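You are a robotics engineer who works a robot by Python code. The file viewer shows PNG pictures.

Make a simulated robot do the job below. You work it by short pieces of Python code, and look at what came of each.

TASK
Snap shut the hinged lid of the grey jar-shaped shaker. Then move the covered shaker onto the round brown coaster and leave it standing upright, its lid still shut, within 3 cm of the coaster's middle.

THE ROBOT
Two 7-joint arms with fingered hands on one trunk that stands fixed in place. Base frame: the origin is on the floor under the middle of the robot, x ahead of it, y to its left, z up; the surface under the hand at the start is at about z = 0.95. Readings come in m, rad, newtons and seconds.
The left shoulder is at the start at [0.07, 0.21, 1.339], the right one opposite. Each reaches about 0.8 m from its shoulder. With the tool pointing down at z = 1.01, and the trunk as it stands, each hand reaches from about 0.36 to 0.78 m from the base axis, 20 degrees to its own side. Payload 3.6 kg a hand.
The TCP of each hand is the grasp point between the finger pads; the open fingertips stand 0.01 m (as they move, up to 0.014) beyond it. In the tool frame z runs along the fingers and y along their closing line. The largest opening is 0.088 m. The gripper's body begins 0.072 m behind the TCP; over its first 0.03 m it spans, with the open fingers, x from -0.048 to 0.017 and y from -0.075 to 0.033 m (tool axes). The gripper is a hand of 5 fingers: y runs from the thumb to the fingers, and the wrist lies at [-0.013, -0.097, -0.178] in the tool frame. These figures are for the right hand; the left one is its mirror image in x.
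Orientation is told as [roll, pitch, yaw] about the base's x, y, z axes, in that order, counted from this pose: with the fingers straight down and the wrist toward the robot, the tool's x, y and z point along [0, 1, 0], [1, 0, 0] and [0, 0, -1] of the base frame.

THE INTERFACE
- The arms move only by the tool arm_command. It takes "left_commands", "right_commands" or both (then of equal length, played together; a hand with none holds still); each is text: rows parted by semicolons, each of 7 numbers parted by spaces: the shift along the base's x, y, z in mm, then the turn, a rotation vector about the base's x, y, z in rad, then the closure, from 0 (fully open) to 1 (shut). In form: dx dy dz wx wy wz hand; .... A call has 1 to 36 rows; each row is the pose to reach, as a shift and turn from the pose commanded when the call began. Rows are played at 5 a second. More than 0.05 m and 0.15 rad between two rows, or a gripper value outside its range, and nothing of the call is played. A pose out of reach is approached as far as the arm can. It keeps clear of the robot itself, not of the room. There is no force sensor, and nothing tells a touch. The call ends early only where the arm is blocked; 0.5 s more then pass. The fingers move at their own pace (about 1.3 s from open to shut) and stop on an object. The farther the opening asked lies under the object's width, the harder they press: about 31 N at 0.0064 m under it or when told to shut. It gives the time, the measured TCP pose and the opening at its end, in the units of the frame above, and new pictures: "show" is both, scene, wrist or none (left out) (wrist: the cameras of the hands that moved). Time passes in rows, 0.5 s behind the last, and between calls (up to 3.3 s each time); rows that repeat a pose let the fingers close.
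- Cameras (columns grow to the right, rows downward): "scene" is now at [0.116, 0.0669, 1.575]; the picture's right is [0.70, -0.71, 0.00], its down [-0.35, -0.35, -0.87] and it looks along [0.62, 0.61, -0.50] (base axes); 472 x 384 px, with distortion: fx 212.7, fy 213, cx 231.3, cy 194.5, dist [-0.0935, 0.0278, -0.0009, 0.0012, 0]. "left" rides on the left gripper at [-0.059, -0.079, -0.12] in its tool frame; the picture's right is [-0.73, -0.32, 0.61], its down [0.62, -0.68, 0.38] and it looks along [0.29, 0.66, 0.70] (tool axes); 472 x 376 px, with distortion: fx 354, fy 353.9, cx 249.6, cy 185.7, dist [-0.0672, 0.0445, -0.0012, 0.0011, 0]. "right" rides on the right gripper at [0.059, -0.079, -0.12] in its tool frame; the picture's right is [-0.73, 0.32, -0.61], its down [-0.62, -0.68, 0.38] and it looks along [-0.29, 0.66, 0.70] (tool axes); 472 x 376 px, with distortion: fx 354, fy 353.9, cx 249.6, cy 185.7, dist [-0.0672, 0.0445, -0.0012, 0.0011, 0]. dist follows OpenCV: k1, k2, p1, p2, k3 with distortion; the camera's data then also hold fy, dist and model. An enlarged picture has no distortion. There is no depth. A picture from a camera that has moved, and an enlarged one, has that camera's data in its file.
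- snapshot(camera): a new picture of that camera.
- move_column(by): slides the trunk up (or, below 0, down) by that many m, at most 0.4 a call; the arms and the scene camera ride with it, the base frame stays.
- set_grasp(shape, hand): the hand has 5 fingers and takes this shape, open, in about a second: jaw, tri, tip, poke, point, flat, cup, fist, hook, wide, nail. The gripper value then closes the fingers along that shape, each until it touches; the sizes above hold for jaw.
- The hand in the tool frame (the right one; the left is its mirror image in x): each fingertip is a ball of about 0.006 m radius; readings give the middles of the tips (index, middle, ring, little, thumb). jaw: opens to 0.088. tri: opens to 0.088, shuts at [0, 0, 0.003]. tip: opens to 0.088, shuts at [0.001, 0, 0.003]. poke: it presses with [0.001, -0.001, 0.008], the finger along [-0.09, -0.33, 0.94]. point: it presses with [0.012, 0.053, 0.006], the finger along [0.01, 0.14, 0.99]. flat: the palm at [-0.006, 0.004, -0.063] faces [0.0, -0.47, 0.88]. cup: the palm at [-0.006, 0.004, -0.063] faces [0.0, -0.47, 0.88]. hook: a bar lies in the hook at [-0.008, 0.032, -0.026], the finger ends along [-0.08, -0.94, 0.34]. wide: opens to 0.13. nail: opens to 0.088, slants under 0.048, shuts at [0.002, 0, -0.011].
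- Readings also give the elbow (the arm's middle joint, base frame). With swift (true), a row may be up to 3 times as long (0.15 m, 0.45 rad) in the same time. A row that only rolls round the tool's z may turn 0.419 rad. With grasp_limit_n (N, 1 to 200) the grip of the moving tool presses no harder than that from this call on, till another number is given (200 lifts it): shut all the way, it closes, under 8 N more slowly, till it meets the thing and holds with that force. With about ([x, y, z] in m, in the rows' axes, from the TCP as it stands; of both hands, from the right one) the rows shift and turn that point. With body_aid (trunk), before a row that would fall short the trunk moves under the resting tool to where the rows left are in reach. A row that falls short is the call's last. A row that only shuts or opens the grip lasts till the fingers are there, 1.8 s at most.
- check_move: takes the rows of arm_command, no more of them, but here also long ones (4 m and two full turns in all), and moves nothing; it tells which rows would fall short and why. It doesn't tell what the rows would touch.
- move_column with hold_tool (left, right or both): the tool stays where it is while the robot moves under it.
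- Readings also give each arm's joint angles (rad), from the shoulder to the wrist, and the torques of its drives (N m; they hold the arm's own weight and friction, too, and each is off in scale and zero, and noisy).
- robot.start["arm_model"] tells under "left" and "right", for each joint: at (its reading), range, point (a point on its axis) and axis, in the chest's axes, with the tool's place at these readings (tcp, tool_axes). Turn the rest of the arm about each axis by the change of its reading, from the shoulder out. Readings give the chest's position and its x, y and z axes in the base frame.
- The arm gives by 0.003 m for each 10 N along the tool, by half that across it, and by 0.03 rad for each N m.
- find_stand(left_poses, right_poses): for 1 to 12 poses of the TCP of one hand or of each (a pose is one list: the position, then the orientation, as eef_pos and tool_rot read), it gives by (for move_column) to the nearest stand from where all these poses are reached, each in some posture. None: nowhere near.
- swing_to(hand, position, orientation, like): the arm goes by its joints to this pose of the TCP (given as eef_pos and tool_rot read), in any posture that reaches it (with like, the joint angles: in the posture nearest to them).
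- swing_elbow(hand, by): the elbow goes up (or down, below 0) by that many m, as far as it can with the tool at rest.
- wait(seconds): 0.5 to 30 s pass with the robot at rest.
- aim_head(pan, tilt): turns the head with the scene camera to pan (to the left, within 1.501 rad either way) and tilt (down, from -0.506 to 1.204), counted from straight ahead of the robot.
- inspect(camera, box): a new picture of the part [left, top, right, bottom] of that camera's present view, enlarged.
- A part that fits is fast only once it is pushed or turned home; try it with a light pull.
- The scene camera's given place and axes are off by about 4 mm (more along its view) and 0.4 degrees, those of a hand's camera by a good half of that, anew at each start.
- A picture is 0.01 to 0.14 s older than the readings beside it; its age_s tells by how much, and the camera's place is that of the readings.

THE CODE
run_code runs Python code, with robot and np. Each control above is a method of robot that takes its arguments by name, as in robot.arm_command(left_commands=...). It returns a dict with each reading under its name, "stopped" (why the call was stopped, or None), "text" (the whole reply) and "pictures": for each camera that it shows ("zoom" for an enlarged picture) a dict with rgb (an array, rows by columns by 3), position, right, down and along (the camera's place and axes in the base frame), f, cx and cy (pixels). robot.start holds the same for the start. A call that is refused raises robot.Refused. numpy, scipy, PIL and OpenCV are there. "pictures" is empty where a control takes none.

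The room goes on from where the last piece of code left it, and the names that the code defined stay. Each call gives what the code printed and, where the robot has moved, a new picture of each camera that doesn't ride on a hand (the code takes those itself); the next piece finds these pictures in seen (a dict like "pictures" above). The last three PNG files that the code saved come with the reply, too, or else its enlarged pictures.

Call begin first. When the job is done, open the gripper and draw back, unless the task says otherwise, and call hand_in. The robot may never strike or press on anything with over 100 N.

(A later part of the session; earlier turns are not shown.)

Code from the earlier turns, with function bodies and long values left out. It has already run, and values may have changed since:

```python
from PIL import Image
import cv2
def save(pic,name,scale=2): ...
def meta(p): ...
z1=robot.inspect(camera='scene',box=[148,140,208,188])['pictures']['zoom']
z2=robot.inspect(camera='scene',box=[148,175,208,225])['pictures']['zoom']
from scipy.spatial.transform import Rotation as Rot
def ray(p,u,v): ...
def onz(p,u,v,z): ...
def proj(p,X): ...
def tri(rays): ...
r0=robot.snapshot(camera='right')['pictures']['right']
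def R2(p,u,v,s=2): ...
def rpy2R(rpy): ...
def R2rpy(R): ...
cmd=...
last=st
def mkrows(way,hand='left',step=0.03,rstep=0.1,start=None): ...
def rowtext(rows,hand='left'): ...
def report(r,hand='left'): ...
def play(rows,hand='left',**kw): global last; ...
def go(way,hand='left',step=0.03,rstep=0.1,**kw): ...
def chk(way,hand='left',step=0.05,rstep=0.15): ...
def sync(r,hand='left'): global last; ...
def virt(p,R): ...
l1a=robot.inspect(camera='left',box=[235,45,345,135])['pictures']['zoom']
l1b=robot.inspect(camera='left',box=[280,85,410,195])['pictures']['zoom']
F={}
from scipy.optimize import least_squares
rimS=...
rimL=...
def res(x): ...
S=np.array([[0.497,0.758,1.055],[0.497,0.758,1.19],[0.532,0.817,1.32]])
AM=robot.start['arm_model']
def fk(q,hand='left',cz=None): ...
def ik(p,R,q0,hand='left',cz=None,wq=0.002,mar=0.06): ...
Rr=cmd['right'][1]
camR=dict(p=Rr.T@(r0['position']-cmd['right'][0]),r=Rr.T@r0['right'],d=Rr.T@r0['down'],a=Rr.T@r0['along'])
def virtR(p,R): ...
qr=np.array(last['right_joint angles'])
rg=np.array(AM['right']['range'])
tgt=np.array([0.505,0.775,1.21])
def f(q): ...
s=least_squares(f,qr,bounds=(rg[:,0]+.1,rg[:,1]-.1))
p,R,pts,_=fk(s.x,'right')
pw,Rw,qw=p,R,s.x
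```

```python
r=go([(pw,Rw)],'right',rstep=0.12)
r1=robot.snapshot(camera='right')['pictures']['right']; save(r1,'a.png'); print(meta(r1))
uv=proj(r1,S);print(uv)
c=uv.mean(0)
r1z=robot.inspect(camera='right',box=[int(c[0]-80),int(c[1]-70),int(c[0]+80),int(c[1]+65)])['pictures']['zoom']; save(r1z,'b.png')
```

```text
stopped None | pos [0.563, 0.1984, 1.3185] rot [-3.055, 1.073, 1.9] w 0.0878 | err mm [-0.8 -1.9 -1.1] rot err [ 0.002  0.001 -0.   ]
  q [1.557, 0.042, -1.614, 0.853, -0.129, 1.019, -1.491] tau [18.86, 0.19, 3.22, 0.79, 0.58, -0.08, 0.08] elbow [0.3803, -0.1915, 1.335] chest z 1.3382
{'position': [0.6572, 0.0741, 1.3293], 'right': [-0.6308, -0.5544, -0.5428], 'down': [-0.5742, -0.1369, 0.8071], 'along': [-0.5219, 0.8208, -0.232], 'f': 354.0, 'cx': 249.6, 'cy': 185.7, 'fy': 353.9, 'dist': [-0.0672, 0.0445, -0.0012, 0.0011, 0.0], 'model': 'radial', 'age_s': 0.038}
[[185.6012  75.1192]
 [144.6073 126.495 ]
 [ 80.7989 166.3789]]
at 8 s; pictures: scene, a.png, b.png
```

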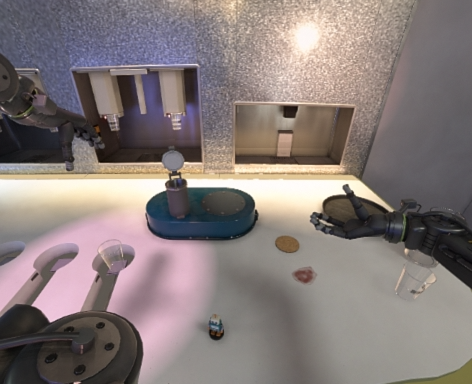

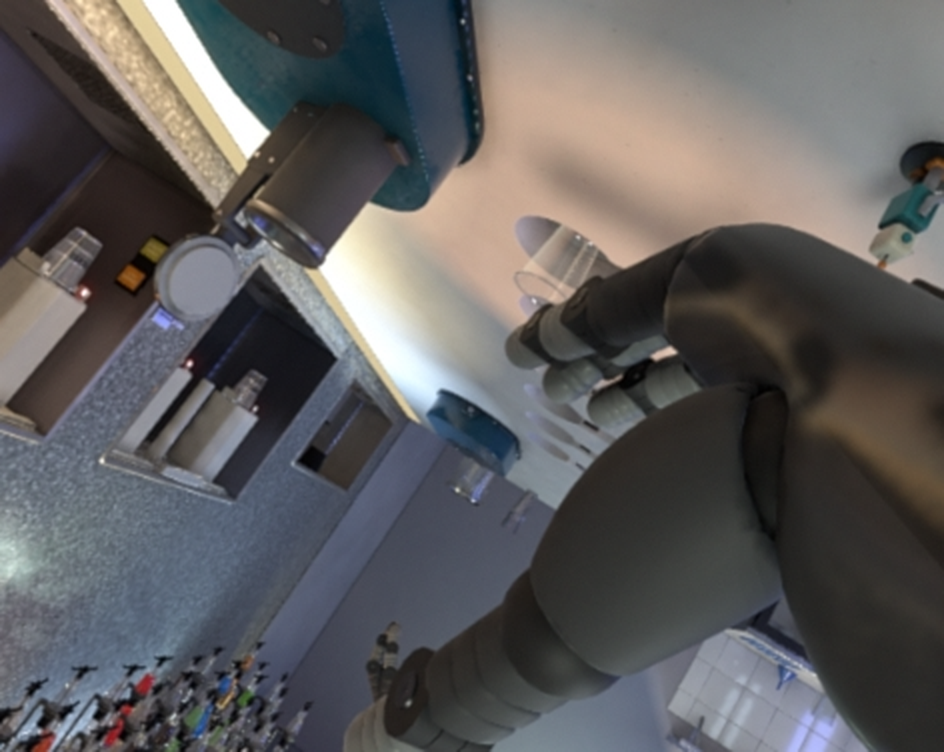

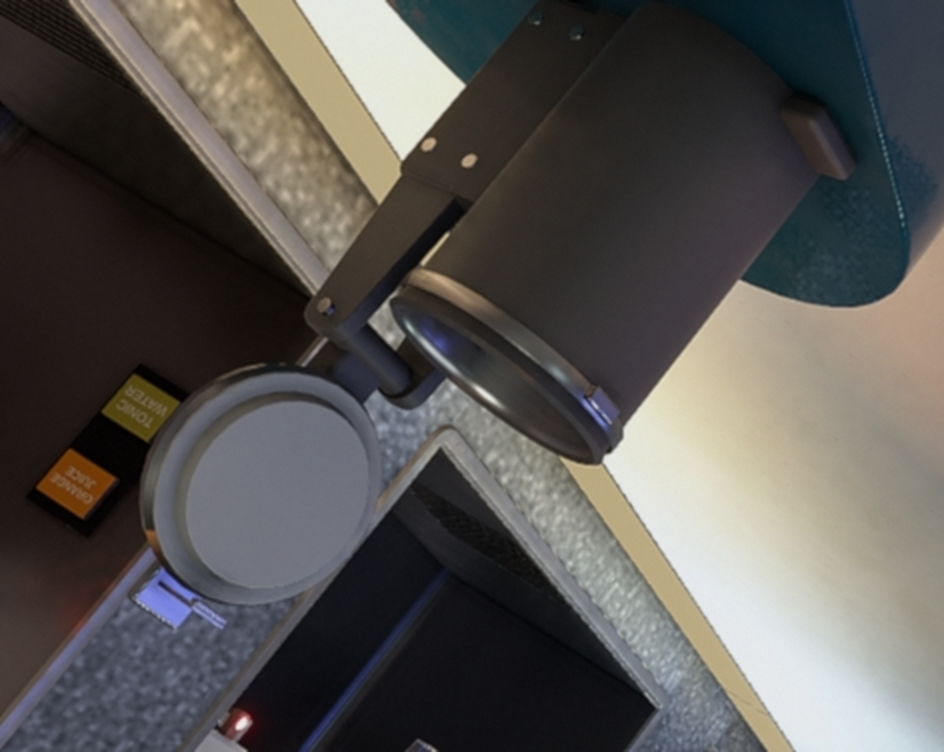

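```python
def upright(p,target,span,size=900):
    o=np.array(p['position']);a=np.array(target)-o;D=np.linalg.norm(a);a/=D
    rr=np.cross(a,[0,0,1.]);rr/=np.linalg.norm(rr);dd=np.cross(a,rr)
    f=size*D/span
    v=dict(position=o,right=rr,down=dd,along=a,f=f,cx=size/2-.5,cy=size/2-.5)
    uu,vv=np.meshgrid(np.arange(size),np.arange(size))
    X=((uu-v['cx'])/f)[...,None]*rr+((vv-v['cy'])/f)[...,None]*dd+a
    c=np.stack([X@np.array(p['right']),X@np.array(p['down']),X@np.array(p['along'])],-1)
    x,y=c[...,0]/c[...,2],c[...,1]/c[...,2]
    if p.get('dist') is not None:
        k1,k2,p1,p2,k3=p['dist'];r2=x*x+y*y;s=1+k1*r2+k2*r2**2
        x,y=x*s+2*p1*x*y+p2*(r2+2*x*x),y*s+p1*(r2+2*y*y)+2*p2*x*y
    v['rgb']=cv2.remap(p['rgb'].astype(np.uint8),(x*p['f']+p['cx']).astype(np.float32),(y*p.get('fy',p['f'])+p['cy']).astype(np.float32),cv2.INTER_CUBIC)
    return v
def look(cam,target,span,name=None,size=900,gamma=1.0):
    p=robot.snapshot(camera=cam)['pictures'][cam]
    o=np.array(p['position']);a=np.array(target)-o;a/=np.linalg.norm(a)
    rr=np.cross(a,[0,0,1.]);rr/=np.linalg.norm(rr);dd=np.cross(a,rr)
    pts=np.array([np.array(target)+span/2*(np.cos(t)*rr+np.sin(t)*dd)*1.15 for t in np.linspace(0,6.28,16)])
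    uv=proj(p,pts);H,W=p['rgb'].shape[:2]
    box=[int(max(0,uv[:,0].min())),int(max(0,uv[:,1].min())),int(min(W,uv[:,0].max())),int(min(H,uv[:,1].max()))]
    z=robot.inspect(camera=cam,box=box)['pictures']['zoom']
    v=upright(z,target,span,size)
    if gamma!=1: v['rgb']=(255*(v['rgb']/255.)**gamma).astype(np.uint8)
    if name: save(v,name,1)
    return v
ra=look('right',[0.515,0.79,1.26],0.18,'a.png',gamma=0.7)
rb=look('right',[0.505,0.775,1.13],0.2,'b.png',gamma=0.7)
```

```text
at 8 s; pictures: a.png, b.png
```

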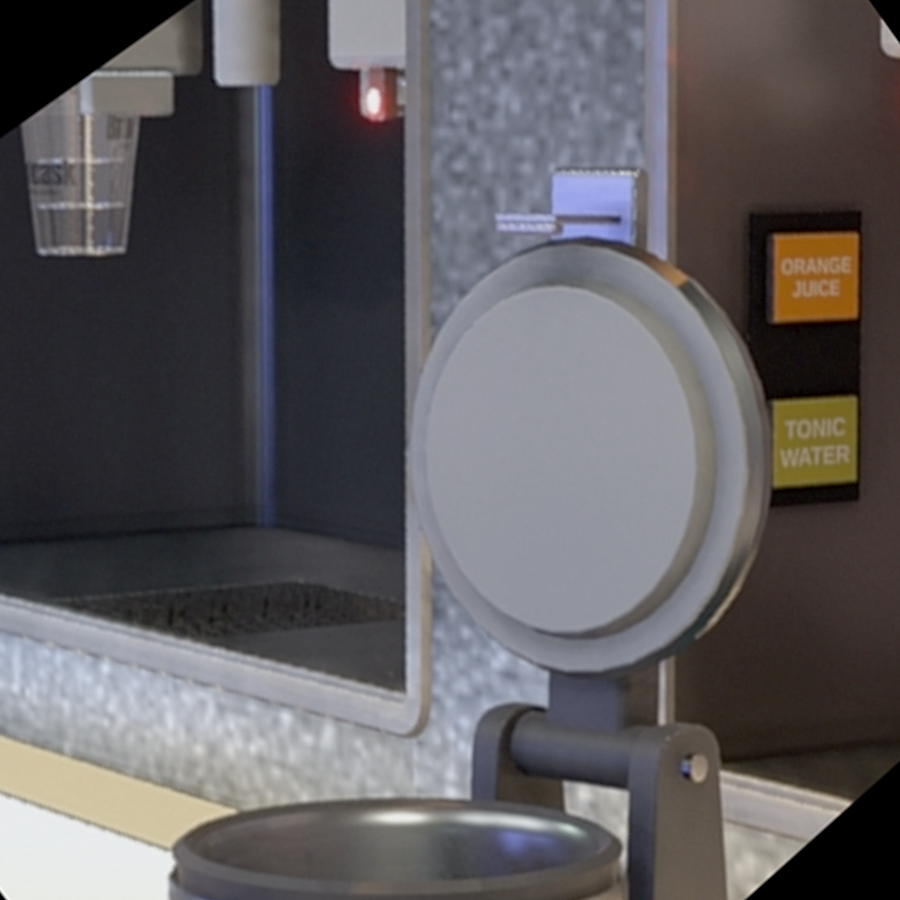

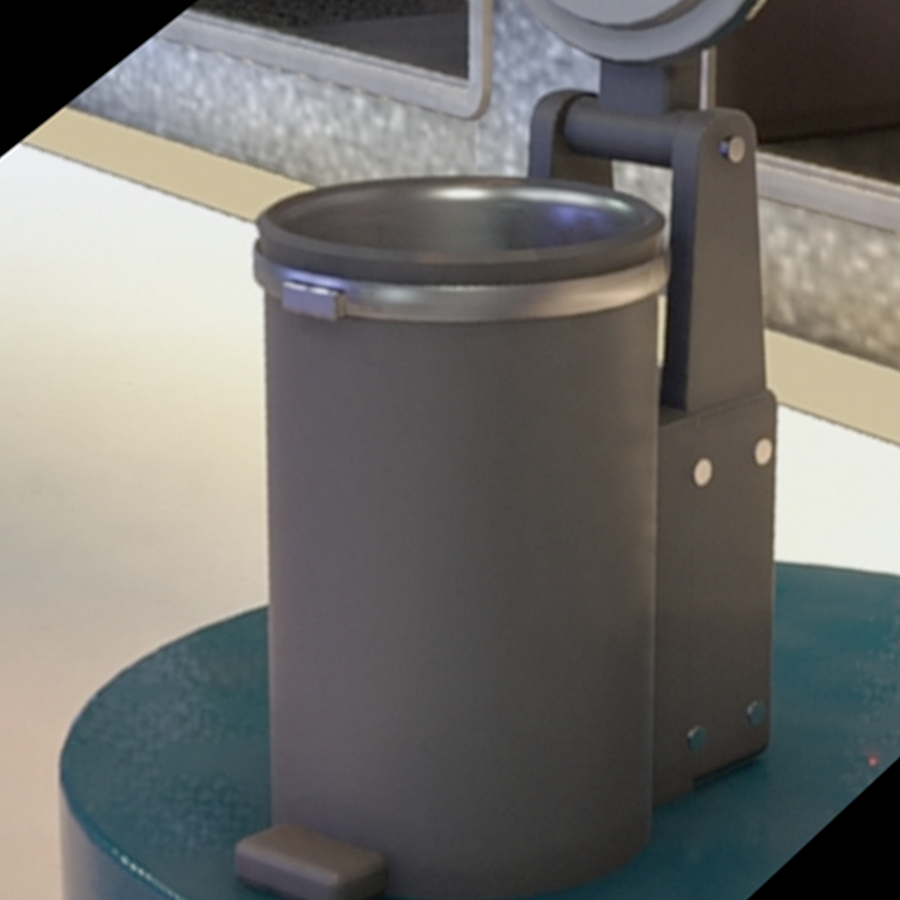

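```python
obs={'tabL':[(z1,333,121,2),(l1a,98,176,2),(ra,554,172,1)],'tabR':[(z1,424,116,2),(l1a,170,77,2),(ra,636,171,1)],
'hookL':[(z1,356,188,2),(l1a,217,207,2),(ra,497,226,1)],'hookR':[(z1,416,184,2),(l1a,268,141,2),(ra,555,227,1)],
'pinR':[(z1,536,537,2),(ra,698,768,1)],'earR':[(z1,511,512,2),(l1a,572,430,2),(ra,680,727,1)],'earL':[(z1,355,527,2),(l1a,446,598,2),(ra,512,707,1)],
'catchL':[(z2,438,229,2),(l1b,482,328,2),(rb,285,287,1)],'catchR':[(z2,496,223,2),(l1b,521,270,2),(rb,335,295,1)],
'footFL':[(z2,468,650,2),(l1b,748,660,2),(rb,238,850,1)],'footFR':[(z2,583,634,2),(l1b,825,563,2),(rb,338,882,1)],'lidc':[(z1,407,348,2),(l1a,371,344,2),(ra,562,459,1)]}
for n,o in obs.items():
    F[n],e=tri([R2(*a) for a in o]); print(n,F[n],np.round(np.array(e)*1000,1))
rimR=[(258,222),(280,200),(350,183),(450,177),(560,183),(640,200),(665,222),(640,245),(560,260),(460,264),(360,258),(280,242)]
def res(x):
    o=[]
    for p,pts,sc in ((z2,rimS,2),(l1b,rimL,2),(rb,rimR,1)):
        C=np.array([[x[0]+x[3]*np.cos(t),x[1]+x[3]*np.sin(t),x[2]] for t in np.linspace(0,2*np.pi,1500)])
        uv=proj(p,C);D=np.linalg.norm(x[:3]-p['position'])
        for u,v in pts:
            o.append(np.linalg.norm(uv-np.array([(u+.5)/sc-.5,(v+.5)/sc-.5]),axis=1).min()*D/p['f'])
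    return np.array(o)*1000
s=least_squares(res,[0.497,0.758,1.19,0.044],diff_step=1e-4);print(s.x,np.abs(s.fun).max())
```

```text
tabL [0.5287 0.8305 1.3157] [3.3 2.4 1.2]
tabR [0.5478 0.8189 1.3158] [2.7 2.1 0.8]
hookL [0.5205 0.8085 1.3049] [3.2 2.5 1.1]
hookR [0.5335 0.8012 1.3047] [3.2 2.7 1. ]
pinR [0.5624 0.8161 1.1933] [0.9 0.9]
earR [0.5571 0.8134 1.2018] [3.7 3.1 1.5]
earL [0.5194 0.8337 1.2025] [3.5 2.2 1.7]
catchL [0.478  0.7328 1.1756] [2.9 2.5 1.2]
catchR [0.4906 0.7252 1.176 ] [2.5 2.3 1.2]
footFL [0.4663 0.7282 1.0503] [3.1 3.  1.8]
footFR [0.4921 0.712  1.0507] [2.7 4.  2.5]
lidc [0.5327 0.815  1.2568] [3.2 2.4 1.2]
[0.5053 0.7676 1.1846 0.0452] 4.0716679644708025
at 8 s; pictures: none, as the robot has not moved
```

```python
az=np.radians(59.5);b=np.array([np.cos(az),np.sin(az),0]);sd=np.array([np.sin(az),-np.cos(az),0]);Z=np.array([0,0,1.])
H=np.array([0.538,0.8235,1.194]);Cc=np.array([0.504,0.766,1.186])
def arc(th,rho,off): 
    t=np.radians(th);return H+rho*(-b*np.cos(t)+Z*np.sin(t))+off*(b*np.sin(t)+Z*np.cos(t))
tipM=np.array([0.0085,0.0497,0.0027])
ql=np.array(last['left_joint angles'])
for cz in (1.339,1.39):
  for pitch in (-0.4,-0.55,-0.7,-0.85):
    R=rpy2R([0,pitch,az]);q=ql
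    out=[]
    for X in (arc(90,0.16,-0.15),arc(90,0.15,0.025),arc(90,0.10,0.025),arc(45,0.095,0.01),arc(0,0.095,0.005)):
        q,e=ik(X-R@tipM,R,q,cz=cz); out.append(round(e*1000,1))
        if len(out)==3: q3=q
    print(cz,pitch,out,q3,q)
```

```text
1.339 -0.4 [np.float64(0.1), np.float64(1.0), np.float64(0.1), np.float64(0.1), np.float64(0.0)] [ 1.4523  1.0642 -0.7086  0.4963  0.4678 -0.8686  0.4322] [ 0.9768  1.5934 -1.0871  1.5235  0.5745 -0.9995  1.3474]
1.339 -0.55 [np.float64(0.1), np.float64(0.1), np.float64(0.0), np.float64(0.0), np.float64(0.0)] [ 1.2995  1.2104 -0.899   0.7535  0.4835 -0.7682  0.7572] [ 0.9882  1.6062 -1.2056  1.5792  0.3259 -0.9765  1.5851]
1.339 -0.7 [np.float64(0.1), np.float64(0.1), np.float64(0.0), np.float64(0.0), np.float64(0.0)] [ 1.2076  1.2751 -0.9914  0.8624  0.2898 -0.6668  1.0877] [ 0.9431  1.5942 -1.2625  1.5946  0.0735 -1.0021  1.8098]
1.339 -0.85 [np.float64(0.1), np.float64(0.1), np.float64(0.0), np.float64(0.0), np.float64(0.0)] [ 1.1542  1.2939 -1.0791  0.8899 -0.0132 -0.6108  1.4657] [ 0.9037  1.5593 -1.3164  1.5697 -0.1578 -1.0645  2.0029]
1.39 -0.4 [np.float64(0.1), np.float64(0.2), np.float64(0.0), np.float64(0.1), np.float64(0.0)] [ 1.3461  1.1297 -0.9288  0.5635  0.6321 -0.7772  0.597 ] [ 0.9763  1.56   -1.2296  1.4905  0.4846 -0.9248  1.4971]
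1.39 -0.55 [np.float64(0.1), np.float64(0.1), np.float64(0.0), np.float64(0.0), np.float64(0.0)] [ 1.2097  1.2284 -1.0084  0.7606  0.4833 -0.6786  0.9316] [ 0.9131  1.5563 -1.267   1.5281  0.2202 -0.9361  1.7451]
1.39 -0.7 [np.float64(0.1), np.float64(0.1), np.float64(0.0), np.float64(0.0), np.float64(0.0)] [ 1.1428  1.2683 -1.1036  0.8375  0.2095 -0.6032  1.3114] [ 0.8782  1.5284 -1.3258  1.5241 -0.0267 -0.9918  1.9626]
1.39 -0.85 [np.float64(0.1), np.float64(0.1), np.float64(0.0), np.float64(0.0), np.float64(0.0)] [ 1.0887  1.261  -1.1651  0.8337 -0.1395 -0.5862  1.7068] [ 0.8297  1.4788 -1.3607  1.4785 -0.2401 -1.0747  2.1392]
at 8 s; pictures: none, as the robot has not moved
```

```python
RA=rpy2R([0,-0.5,az])
def tcpA(X,R=None,tip=None): 
    return X-(RA if R is None else R)@(tipM if tip is None else tip)
w=[(tcpA(arc(90,0.18,-0.12)),RA),(tcpA(arc(90,0.16,0.025)),RA),(tcpA(arc(90,0.10,0.025)),RA)]+[(tcpA(arc(t,0.1,0.01)),RA) for t in (75,60,45,30,15,0)]
c=chk(w)
if 'every row' in c['text']:
    r=go(w[:1])
    l2=robot.snapshot(camera='left')['pictures']['left']; save(l2,'a.png')
    look('right',[0.49,0.74,1.33],0.4,'b.png',gamma=0.7)
```

```text
every row is in reach
left fingertips at the last pose, as now bent (base frame): [[0.498, 0.729, 1.205], [0.487, 0.737, 1.205], [0.474, 0.743, 1.207], [0.458, 0.741, 1.22], [0.449, 0.656, 1.158]]
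stopped None | pos [0.4616, 0.6757, 1.3532] rot [-0.001, -0.496, 1.042] w 0.0875 | err mm [-0.  -1.4  0.7] rot err [-0.004  0.001  0.003]
  q [0.346, 1.796, -0.164, 1.632, 0.771, -1.197, 1.182] tau [4.58, 12.2, 6.68, -1.39, -0.66, 0.36, 0.0] elbow [0.0734, 0.5105, 1.4089] chest z 1.3379
at 11 s; pictures: scene, a.png, b.png
```

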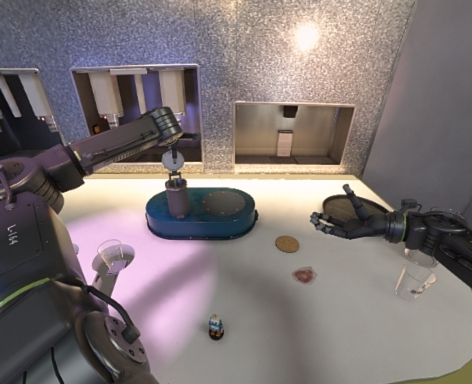

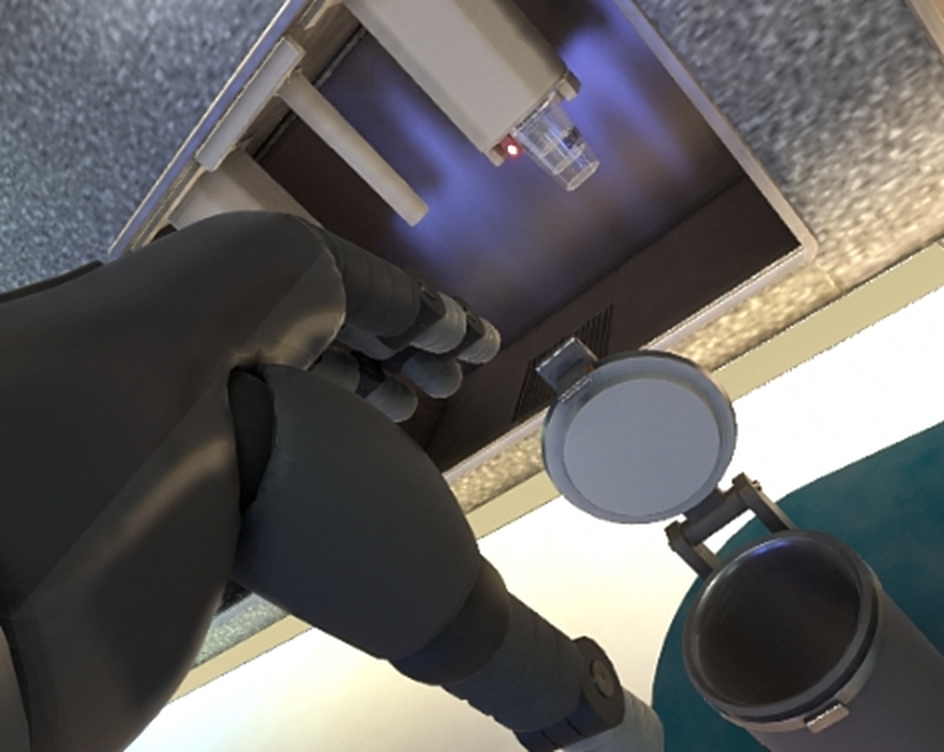

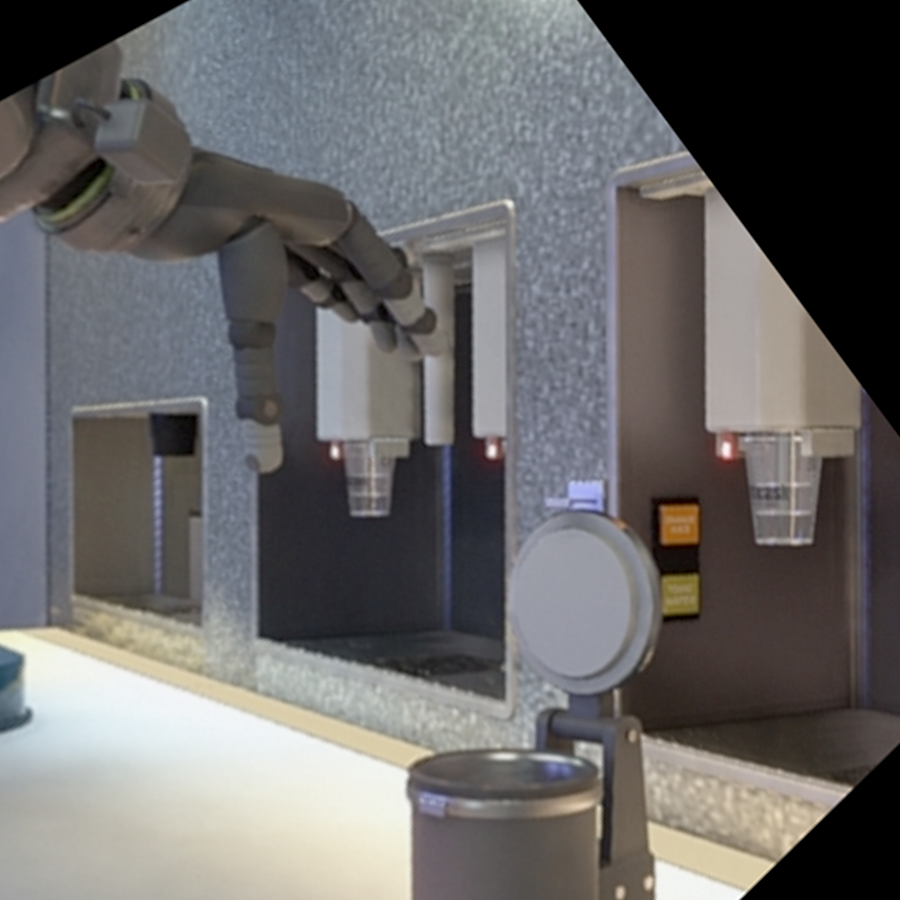

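```python
la=look('left',[0.533,0.815,1.26],0.16,'a.png',gamma=0.7)
lb=look('left',[0.51,0.775,1.18],0.16,'b.png',gamma=0.7)
rc=look('right',[0.48,0.72,1.34],0.16,'c.png',gamma=0.7)
def tips(r=None,hand='left'):
    r=r or last
    return np.array(r[hand+'_eef_pos'])+np.array(r[hand+'_fingertips'])@rpy2R(r[hand+'_tool_rot']).T
print(tips(),proj(rc,tips()))
for n in F: print(n,proj(la,F[n]).round(),proj(lb,F[n]).round())
```

```text
[[0.4881 0.711  1.3743]
 [0.477  0.7188 1.3745]
 [0.4645 0.7252 1.3776]
 [0.4484 0.7235 1.3904]
 [0.4393 0.6379 1.3281]] [[480.743  252.6206]
 [431.3218 255.6424]
 [374.1293 241.9269]
 [285.9377 172.0801]
 [ 68.0811 518.2819]]
tabL [[399. 123.]] [[ 479. -466.]]
tabR [[528. 134.]] [[ 624. -451.]]
hookL [[387. 235.]] [[ 463. -331.]]
hookR [[477. 245.]] [[ 563. -319.]]
pinL [[298. 704.]] [[360. 185.]]
earR [[570. 698.]] [[643. 185.]]
earL [[357. 669.]] [[422. 150.]]
catchL [[ 262. 1218.]] [[321. 679.]]
catchR [[ 352. 1237.]] [[408. 699.]]
footFL [[ 237. 1717.]] [[ 297. 1099.]]
footFR [[ 395. 1764.]] [[ 440. 1142.]]
bolt1 [[ 998. 1303.]] [[1028.  779.]]
bolt2 [[1030. 1392.]] [[1050.  858.]]
lidc [[448. 465.]] [[523. -67.]]
pinR [[589. 720.]] [[661. 209.]]
at 11 s; pictures: a.png, b.png, c.png
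```

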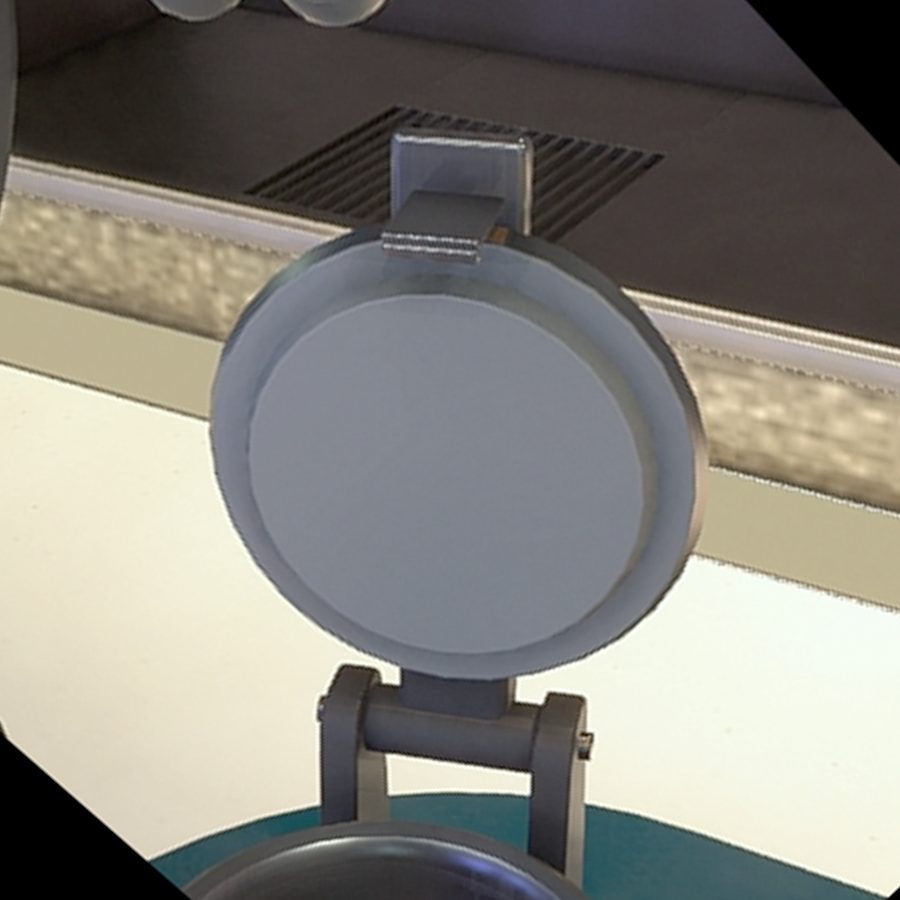

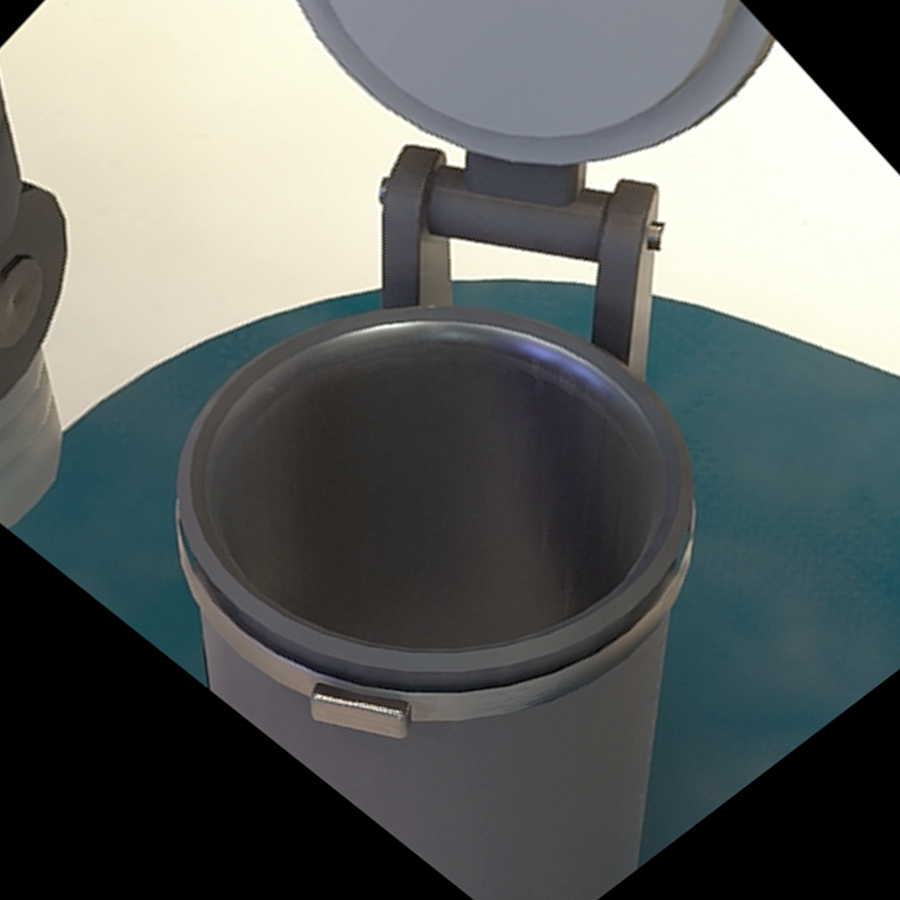

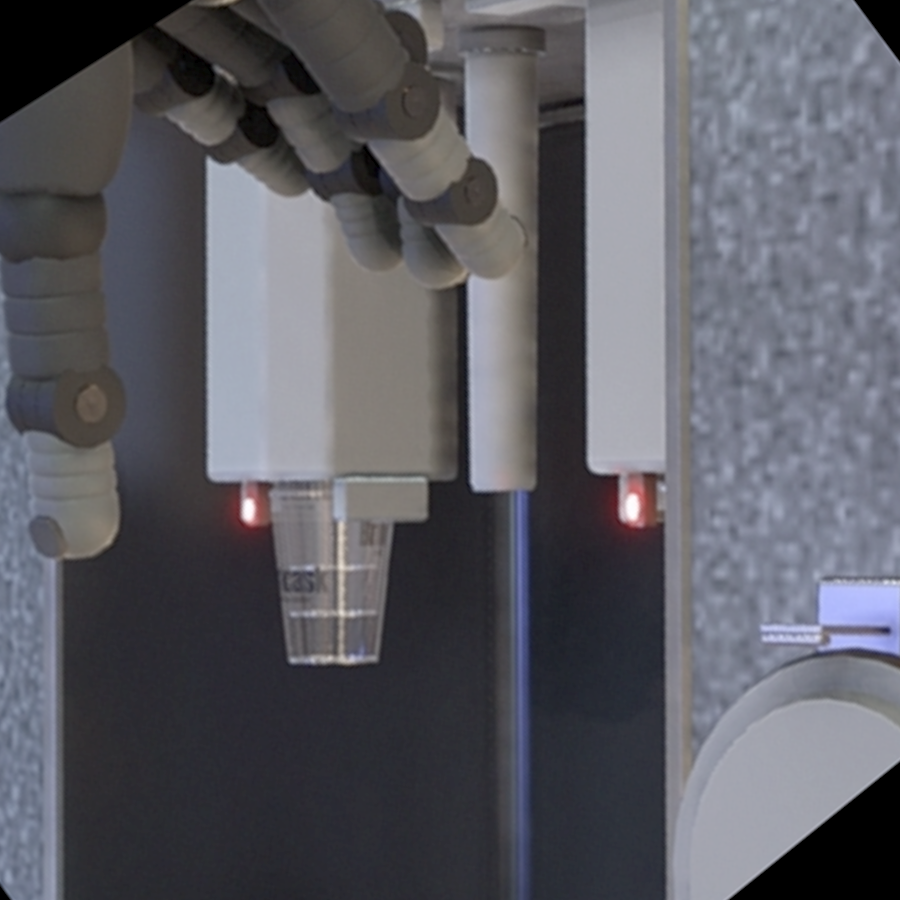

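```python
for n,o in {'tabL':[(la,396,136,1),(ra,554,172,1)],'tabR':[(la,524,143,1),(ra,636,171,1)],'hookL':[(la,383,244,1),(ra,497,226,1)],'pinR':[(la,592,744,1),(ra,698,768,1)],'catchL':[(lb,317,695,1),(rb,285,287,1)],'lidc':[(la,446,473,1),(ra,562,459,1)]}.items():
    X,e=tri([R2(*a) for a in o]);print(n,X,np.round(e[0]*1000,1),'b,s,z rel hinge',np.array([(X-H)@b,(X-H)@sd,(X-H)@Z]))
r=go([(tcpA(arc(90,0.165,0.033)),RA)],step=0.015)
r=go([(tcpA(arc(90,0.125,0.033)),RA)],step=0.01)
look('left',[0.533,0.815,1.29],0.16,'a.png',gamma=0.7)
look('right',[0.53,0.81,1.29],0.2,'b.png',gamma=0.7);
```

```text
tabL [0.5286 0.8308 1.314 ] 0.8 b,s,z rel hinge [ 0.0016 -0.0118  0.12  ]
tabR [0.5477 0.8194 1.3146] 0.6 b,s,z rel hinge [0.0014 0.0104 0.1206]
hookL [0.5205 0.8096 1.3035] 0.7 b,s,z rel hinge [-0.0208 -0.008   0.1095]
pinR [0.5618 0.8106 1.1927] 1.2 b,s,z rel hinge [ 0.001   0.0271 -0.0013]
catchL [0.4781 0.7313 1.1748] 1.4 b,s,z rel hinge [-0.1098 -0.0048 -0.0192]
lidc [0.533  0.8156 1.2555] 0.7 b,s,z rel hinge [-0.0093 -0.0003  0.0615]
stopped None | pos [0.5406, 0.8099, 1.3369] rot [-0.001, -0.496, 1.042] w 0.0875 | err mm [ 1.3  1.  -0.6] rot err [-0.004  0.001  0.003]
  q [-1.021, 2.152, 0.571, 0.4, 1.616, -0.592, 0.604] tau [9.29, 8.1, 1.96, -3.45, -0.26, 0.65, 0.01] elbow [0.2369, 0.4587, 1.4144] chest z 1.3375
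stopped None | pos [0.5384, 0.8078, 1.2992] rot [-0.001, -0.496, 1.042] w 0.0875 | err mm [-0.9 -1.1  1.7] rot err [-0.004  0.001  0.003]
  q [-0.958, 2.089, 0.447, 0.593, 1.438, -0.531, 0.866] tau [9.64, 8.11, 2.78, -3.27, -0.3, 0.39, 0.0] elbow [0.2175, 0.4717, 1.4109] chest z 1.3375
at 16 s; pictures: scene, a.png, b.png
```

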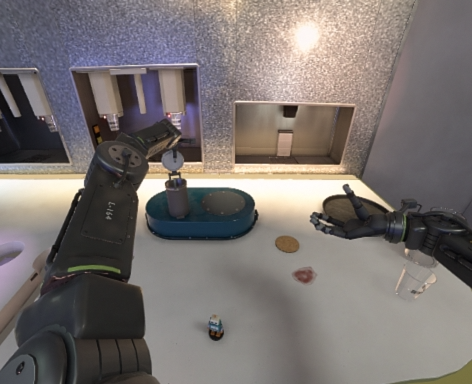

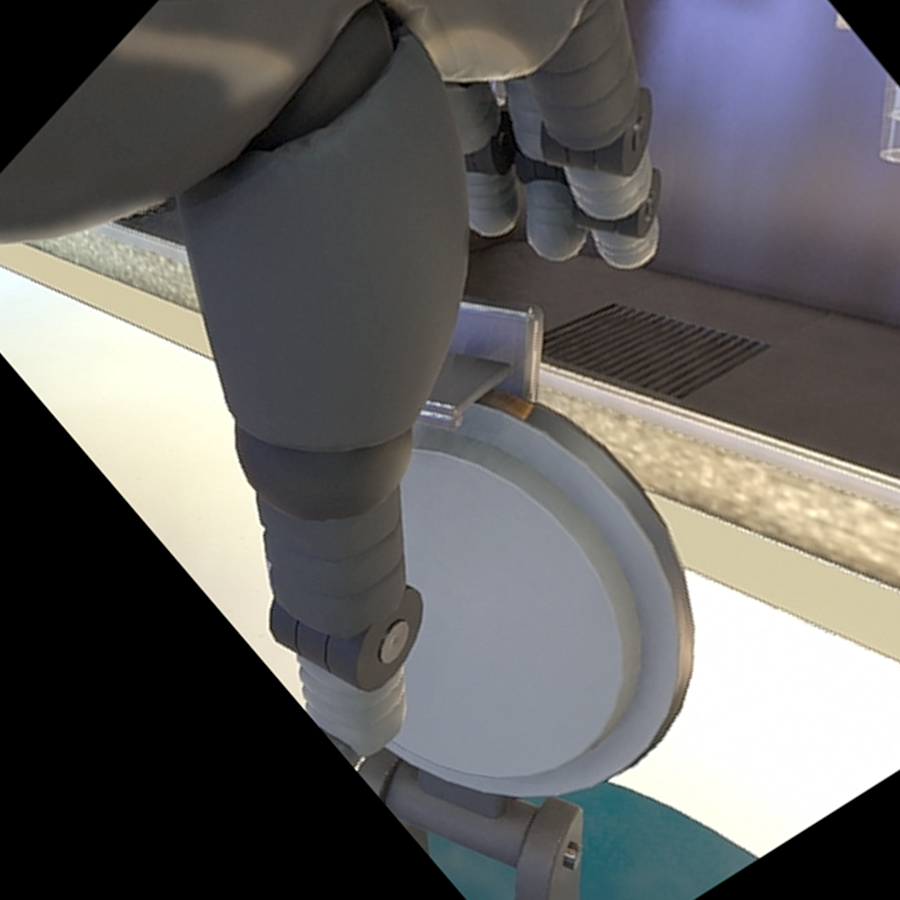

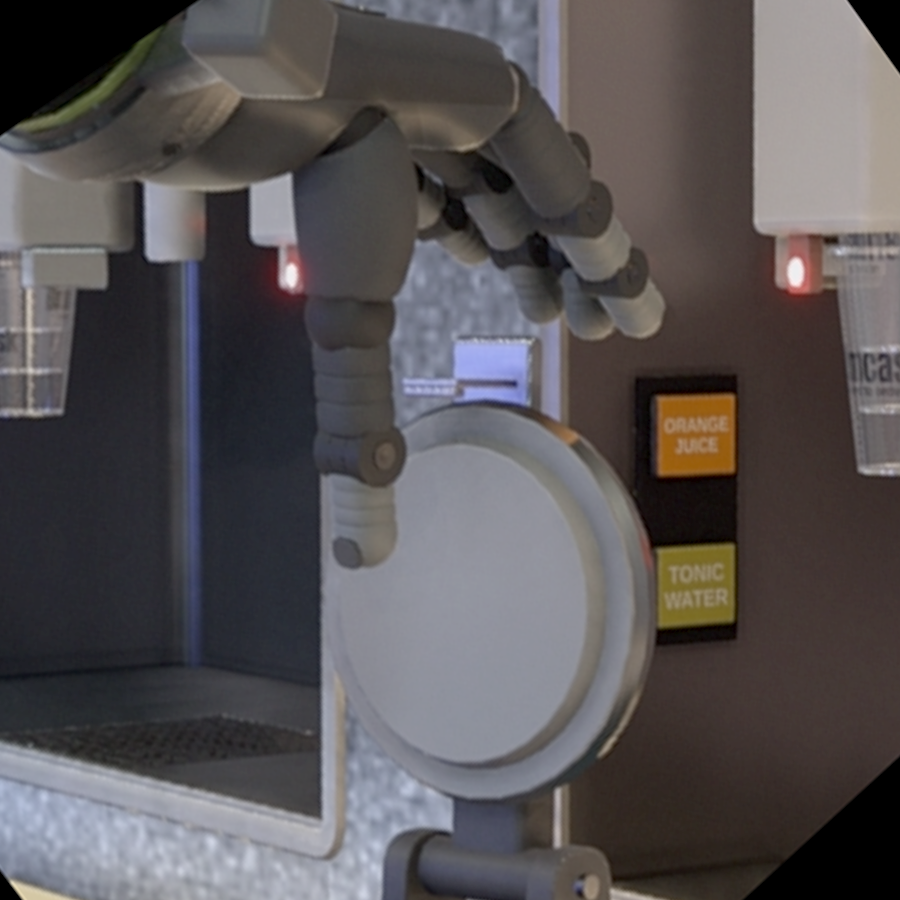

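```python
r=go([(tcpA(arc(90,0.103,0.033)),RA),(tcpA(arc(90,0.103,0.016)),RA),(tcpA(arc(83,0.103,0.016)),RA),(tcpA(arc(76,0.103,0.016)),RA)],step=0.004)
def overlay(v,name):
    im=v['rgb'].copy()
    for z,rad in ((Cc[2],0.0445),):
        C=np.array([[Cc[0]+rad*np.cos(t),Cc[1]+rad*np.sin(t),z] for t in np.linspace(0,2*np.pi,40)])
        for u in proj(v,C): cv2.circle(im,(int(u[0]),int(u[1])),1,(0,255,0),-1)
    for n in ('pinR','catchL','catchR','footFL','footFR'):
        u=proj(v,F[n])[0];cv2.circle(im,(int(u[0]),int(u[1])),2,(255,0,0),-1)
    Image.fromarray(im).save(name)
overlay(look('right',[0.515,0.785,1.2],0.34,gamma=0.7),'a.png')
look('left',[0.525,0.80,1.26],0.2,'b.png',gamma=0.7);
```

```text
stopped None | pos [0.5169, 0.77, 1.2766] rot [0.002, -0.497, 1.039] w 0.0877 | err mm [-0.9 -2.4  0.2] rot err [-0.002  0.003  0.001]
  q [-0.569, 1.943, 0.225, 1.073, 0.937, -0.674, 1.286] tau [7.22, 12.45, 4.91, -3.15, -0.32, 0.12, -0.05] elbow [0.1587, 0.4955, 1.4212] chest z 1.3403
at 21 s; pictures: scene, a.png, b.png
```

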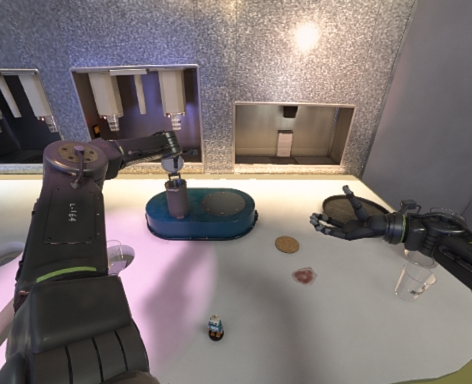

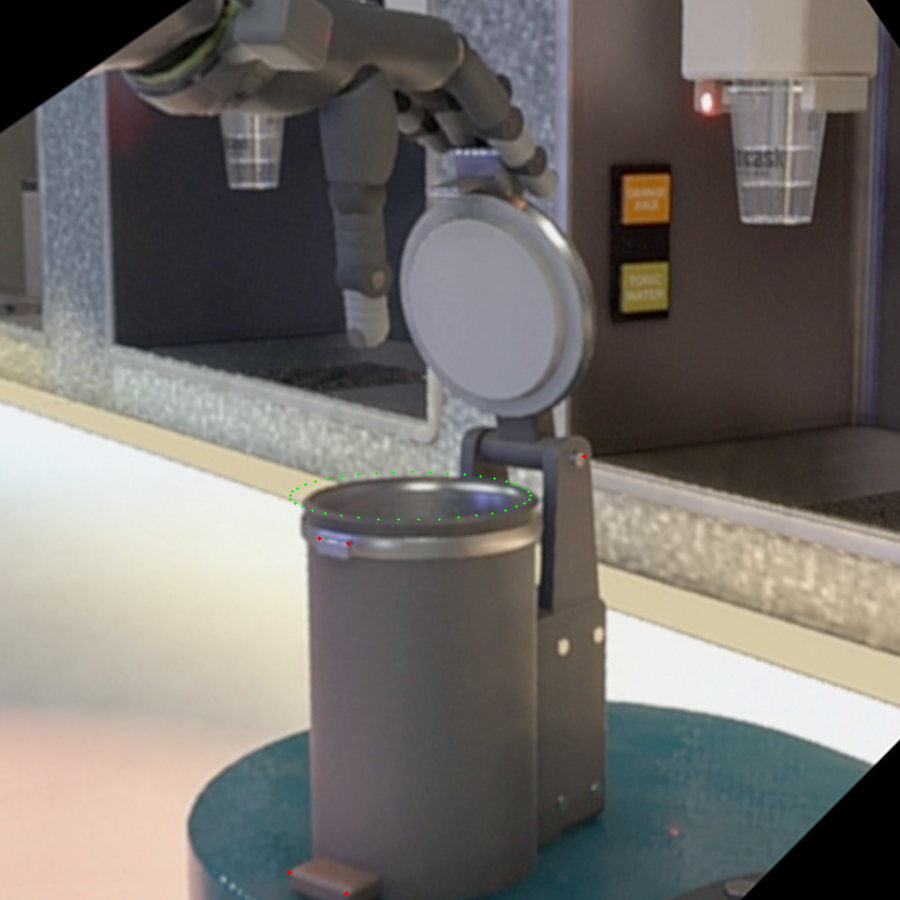

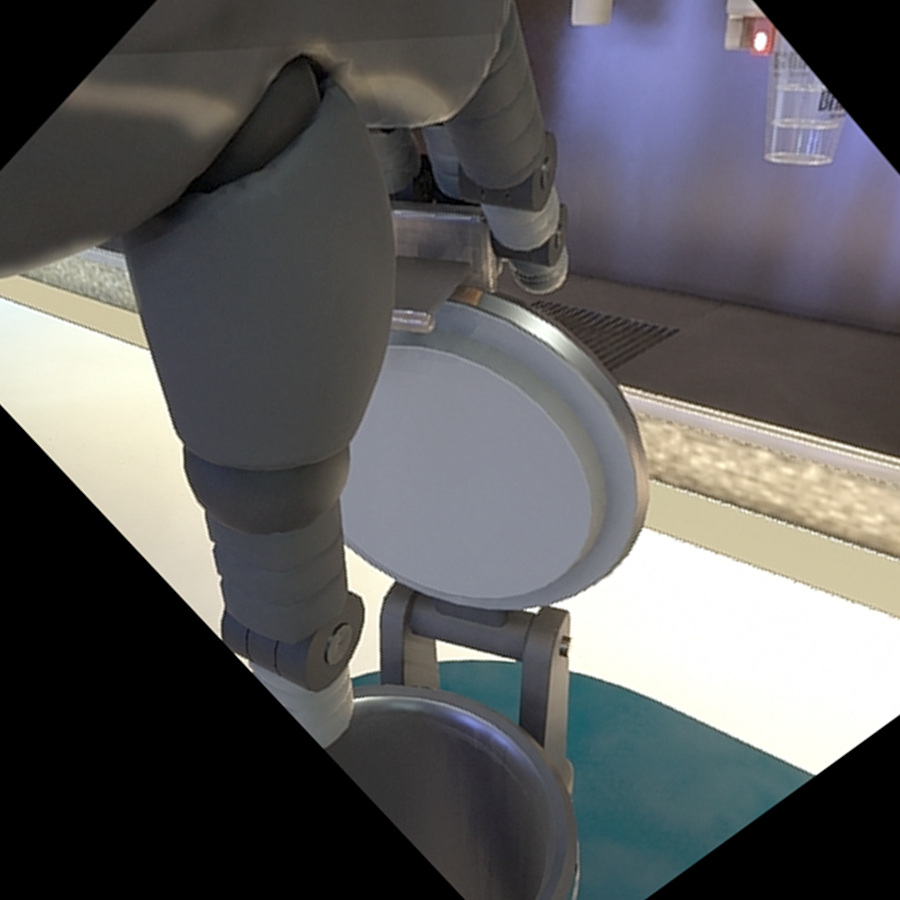

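```python
r=go([(tcpA(arc(t,0.101,0.015)),RA) for t in (70,64,58,52,46,40)],step=0.004)
overlay(look('right',[0.505,0.77,1.19],0.32,gamma=0.7),'a.png')
look('left',[0.505,0.77,1.23],0.2,'b.png',gamma=0.7);
```

```text
stopped None | pos [0.489, 0.7202, 1.2502] rot [0.003, -0.499, 1.04] w 0.0859 | err mm [ 0.8 -1.9  1.2] rot err [0.    0.003 0.003]
  q [-0.084, 1.74, -0.035, 1.45, 0.637, -0.935, 1.372] tau [6.32, 13.67, 6.07, -0.98, -0.57, 0.09, 0.01] elbow [0.1044, 0.5139, 1.3836] chest z 1.3376
at 25 s; pictures: scene, a.png, b.png
```

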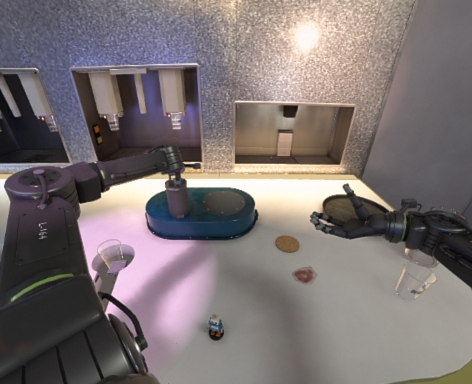

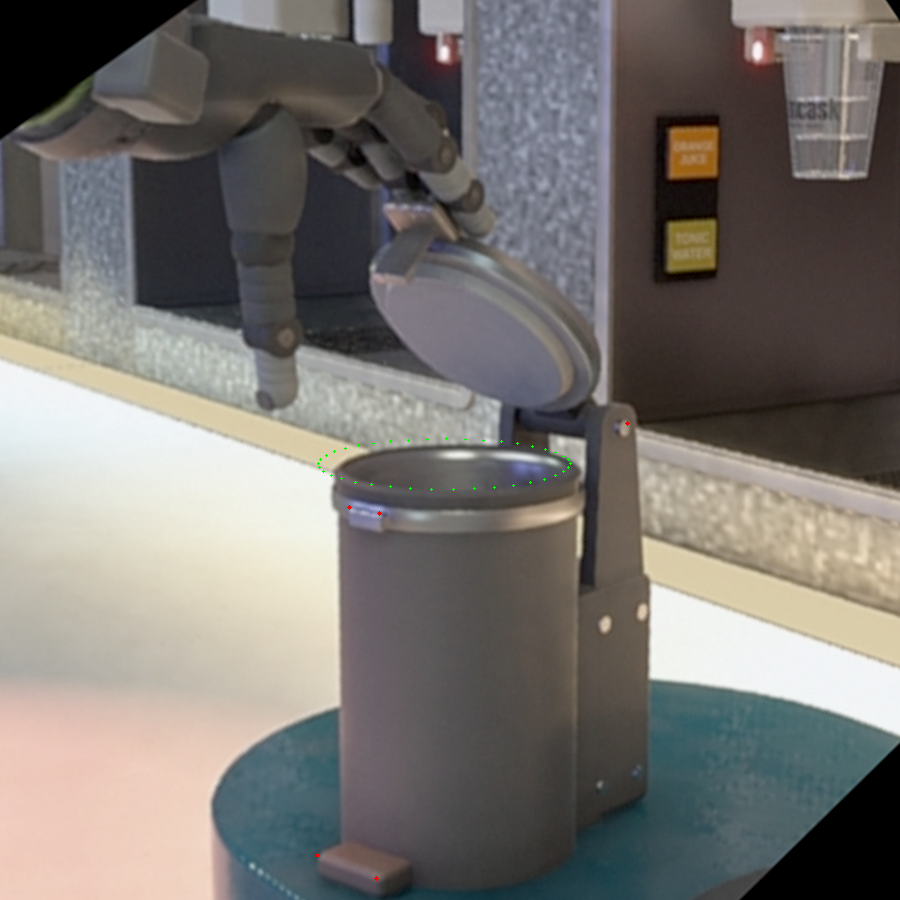

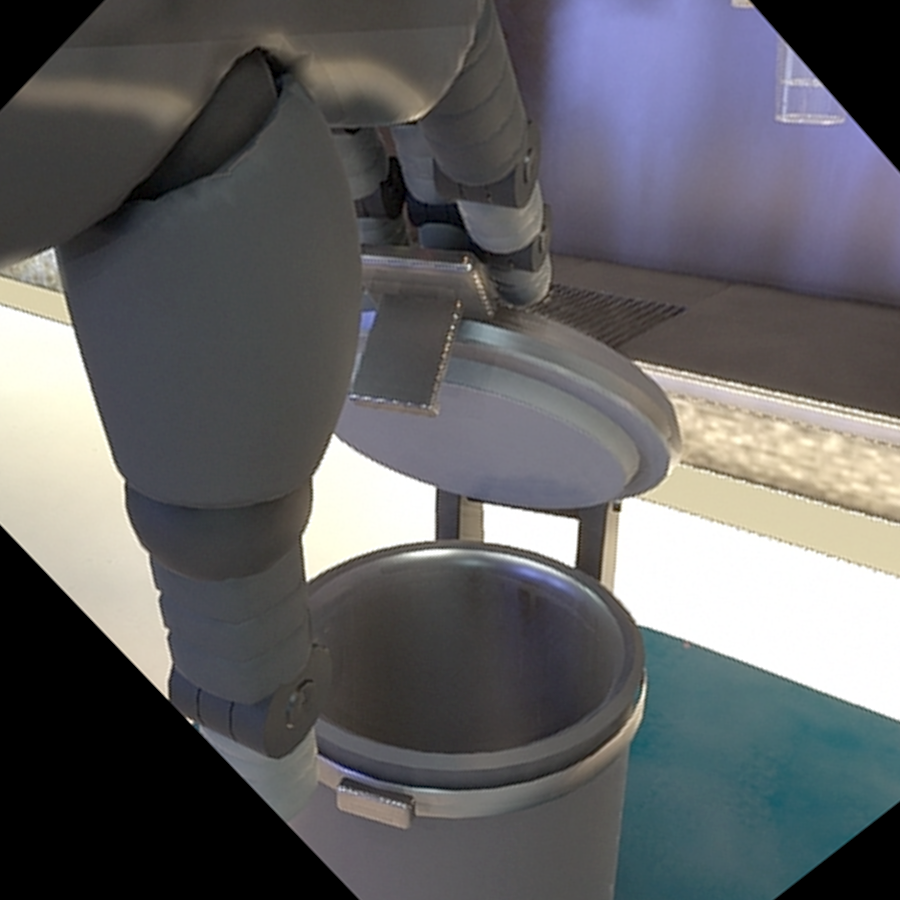

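```python
r=go([(tcpA(arc(t,rho,0.014)),RA) for t,rho in ((34,0.1),(28,0.099),(22,0.098),(16,0.097),(10,0.096))],step=0.004)
print(tips(),last['left_fingertips'])
overlay(look('right',[0.5,0.76,1.19],0.2,gamma=0.7),'a.png')
look('left',[0.495,0.75,1.2],0.16,'b.png',gamma=0.7);
```

```text
stopped None | pos [0.4756, 0.699, 1.2052] rot [-0.001, -0.497, 1.04] w 0.0859 | err mm [-0.2 -2.1  2.2] rot err [-0.003  0.001  0.001]
  q [0.108, 1.744, -0.358, 1.583, 0.522, -0.946, 1.578] tau [5.73, 13.73, 6.14, -1.19, -0.55, 0.03, 0.01] elbow [0.0951, 0.5136, 1.3842] chest z 1.3376
[[0.503  0.7345 1.2272]
 [0.491  0.7421 1.2265]
 [0.4786 0.7485 1.2296]
 [0.4624 0.7468 1.2424]
 [0.4532 0.6612 1.18  ]] [[-0.0057, 0.0496, 0.0019], [0.0085, 0.0497, 0.0027], [0.0225, 0.0505, -0.0004], [0.0355, 0.0481, -0.0163], [0.0002, -0.0506, 0.0012]]
at 28 s; pictures: scene, a.png, b.png
```

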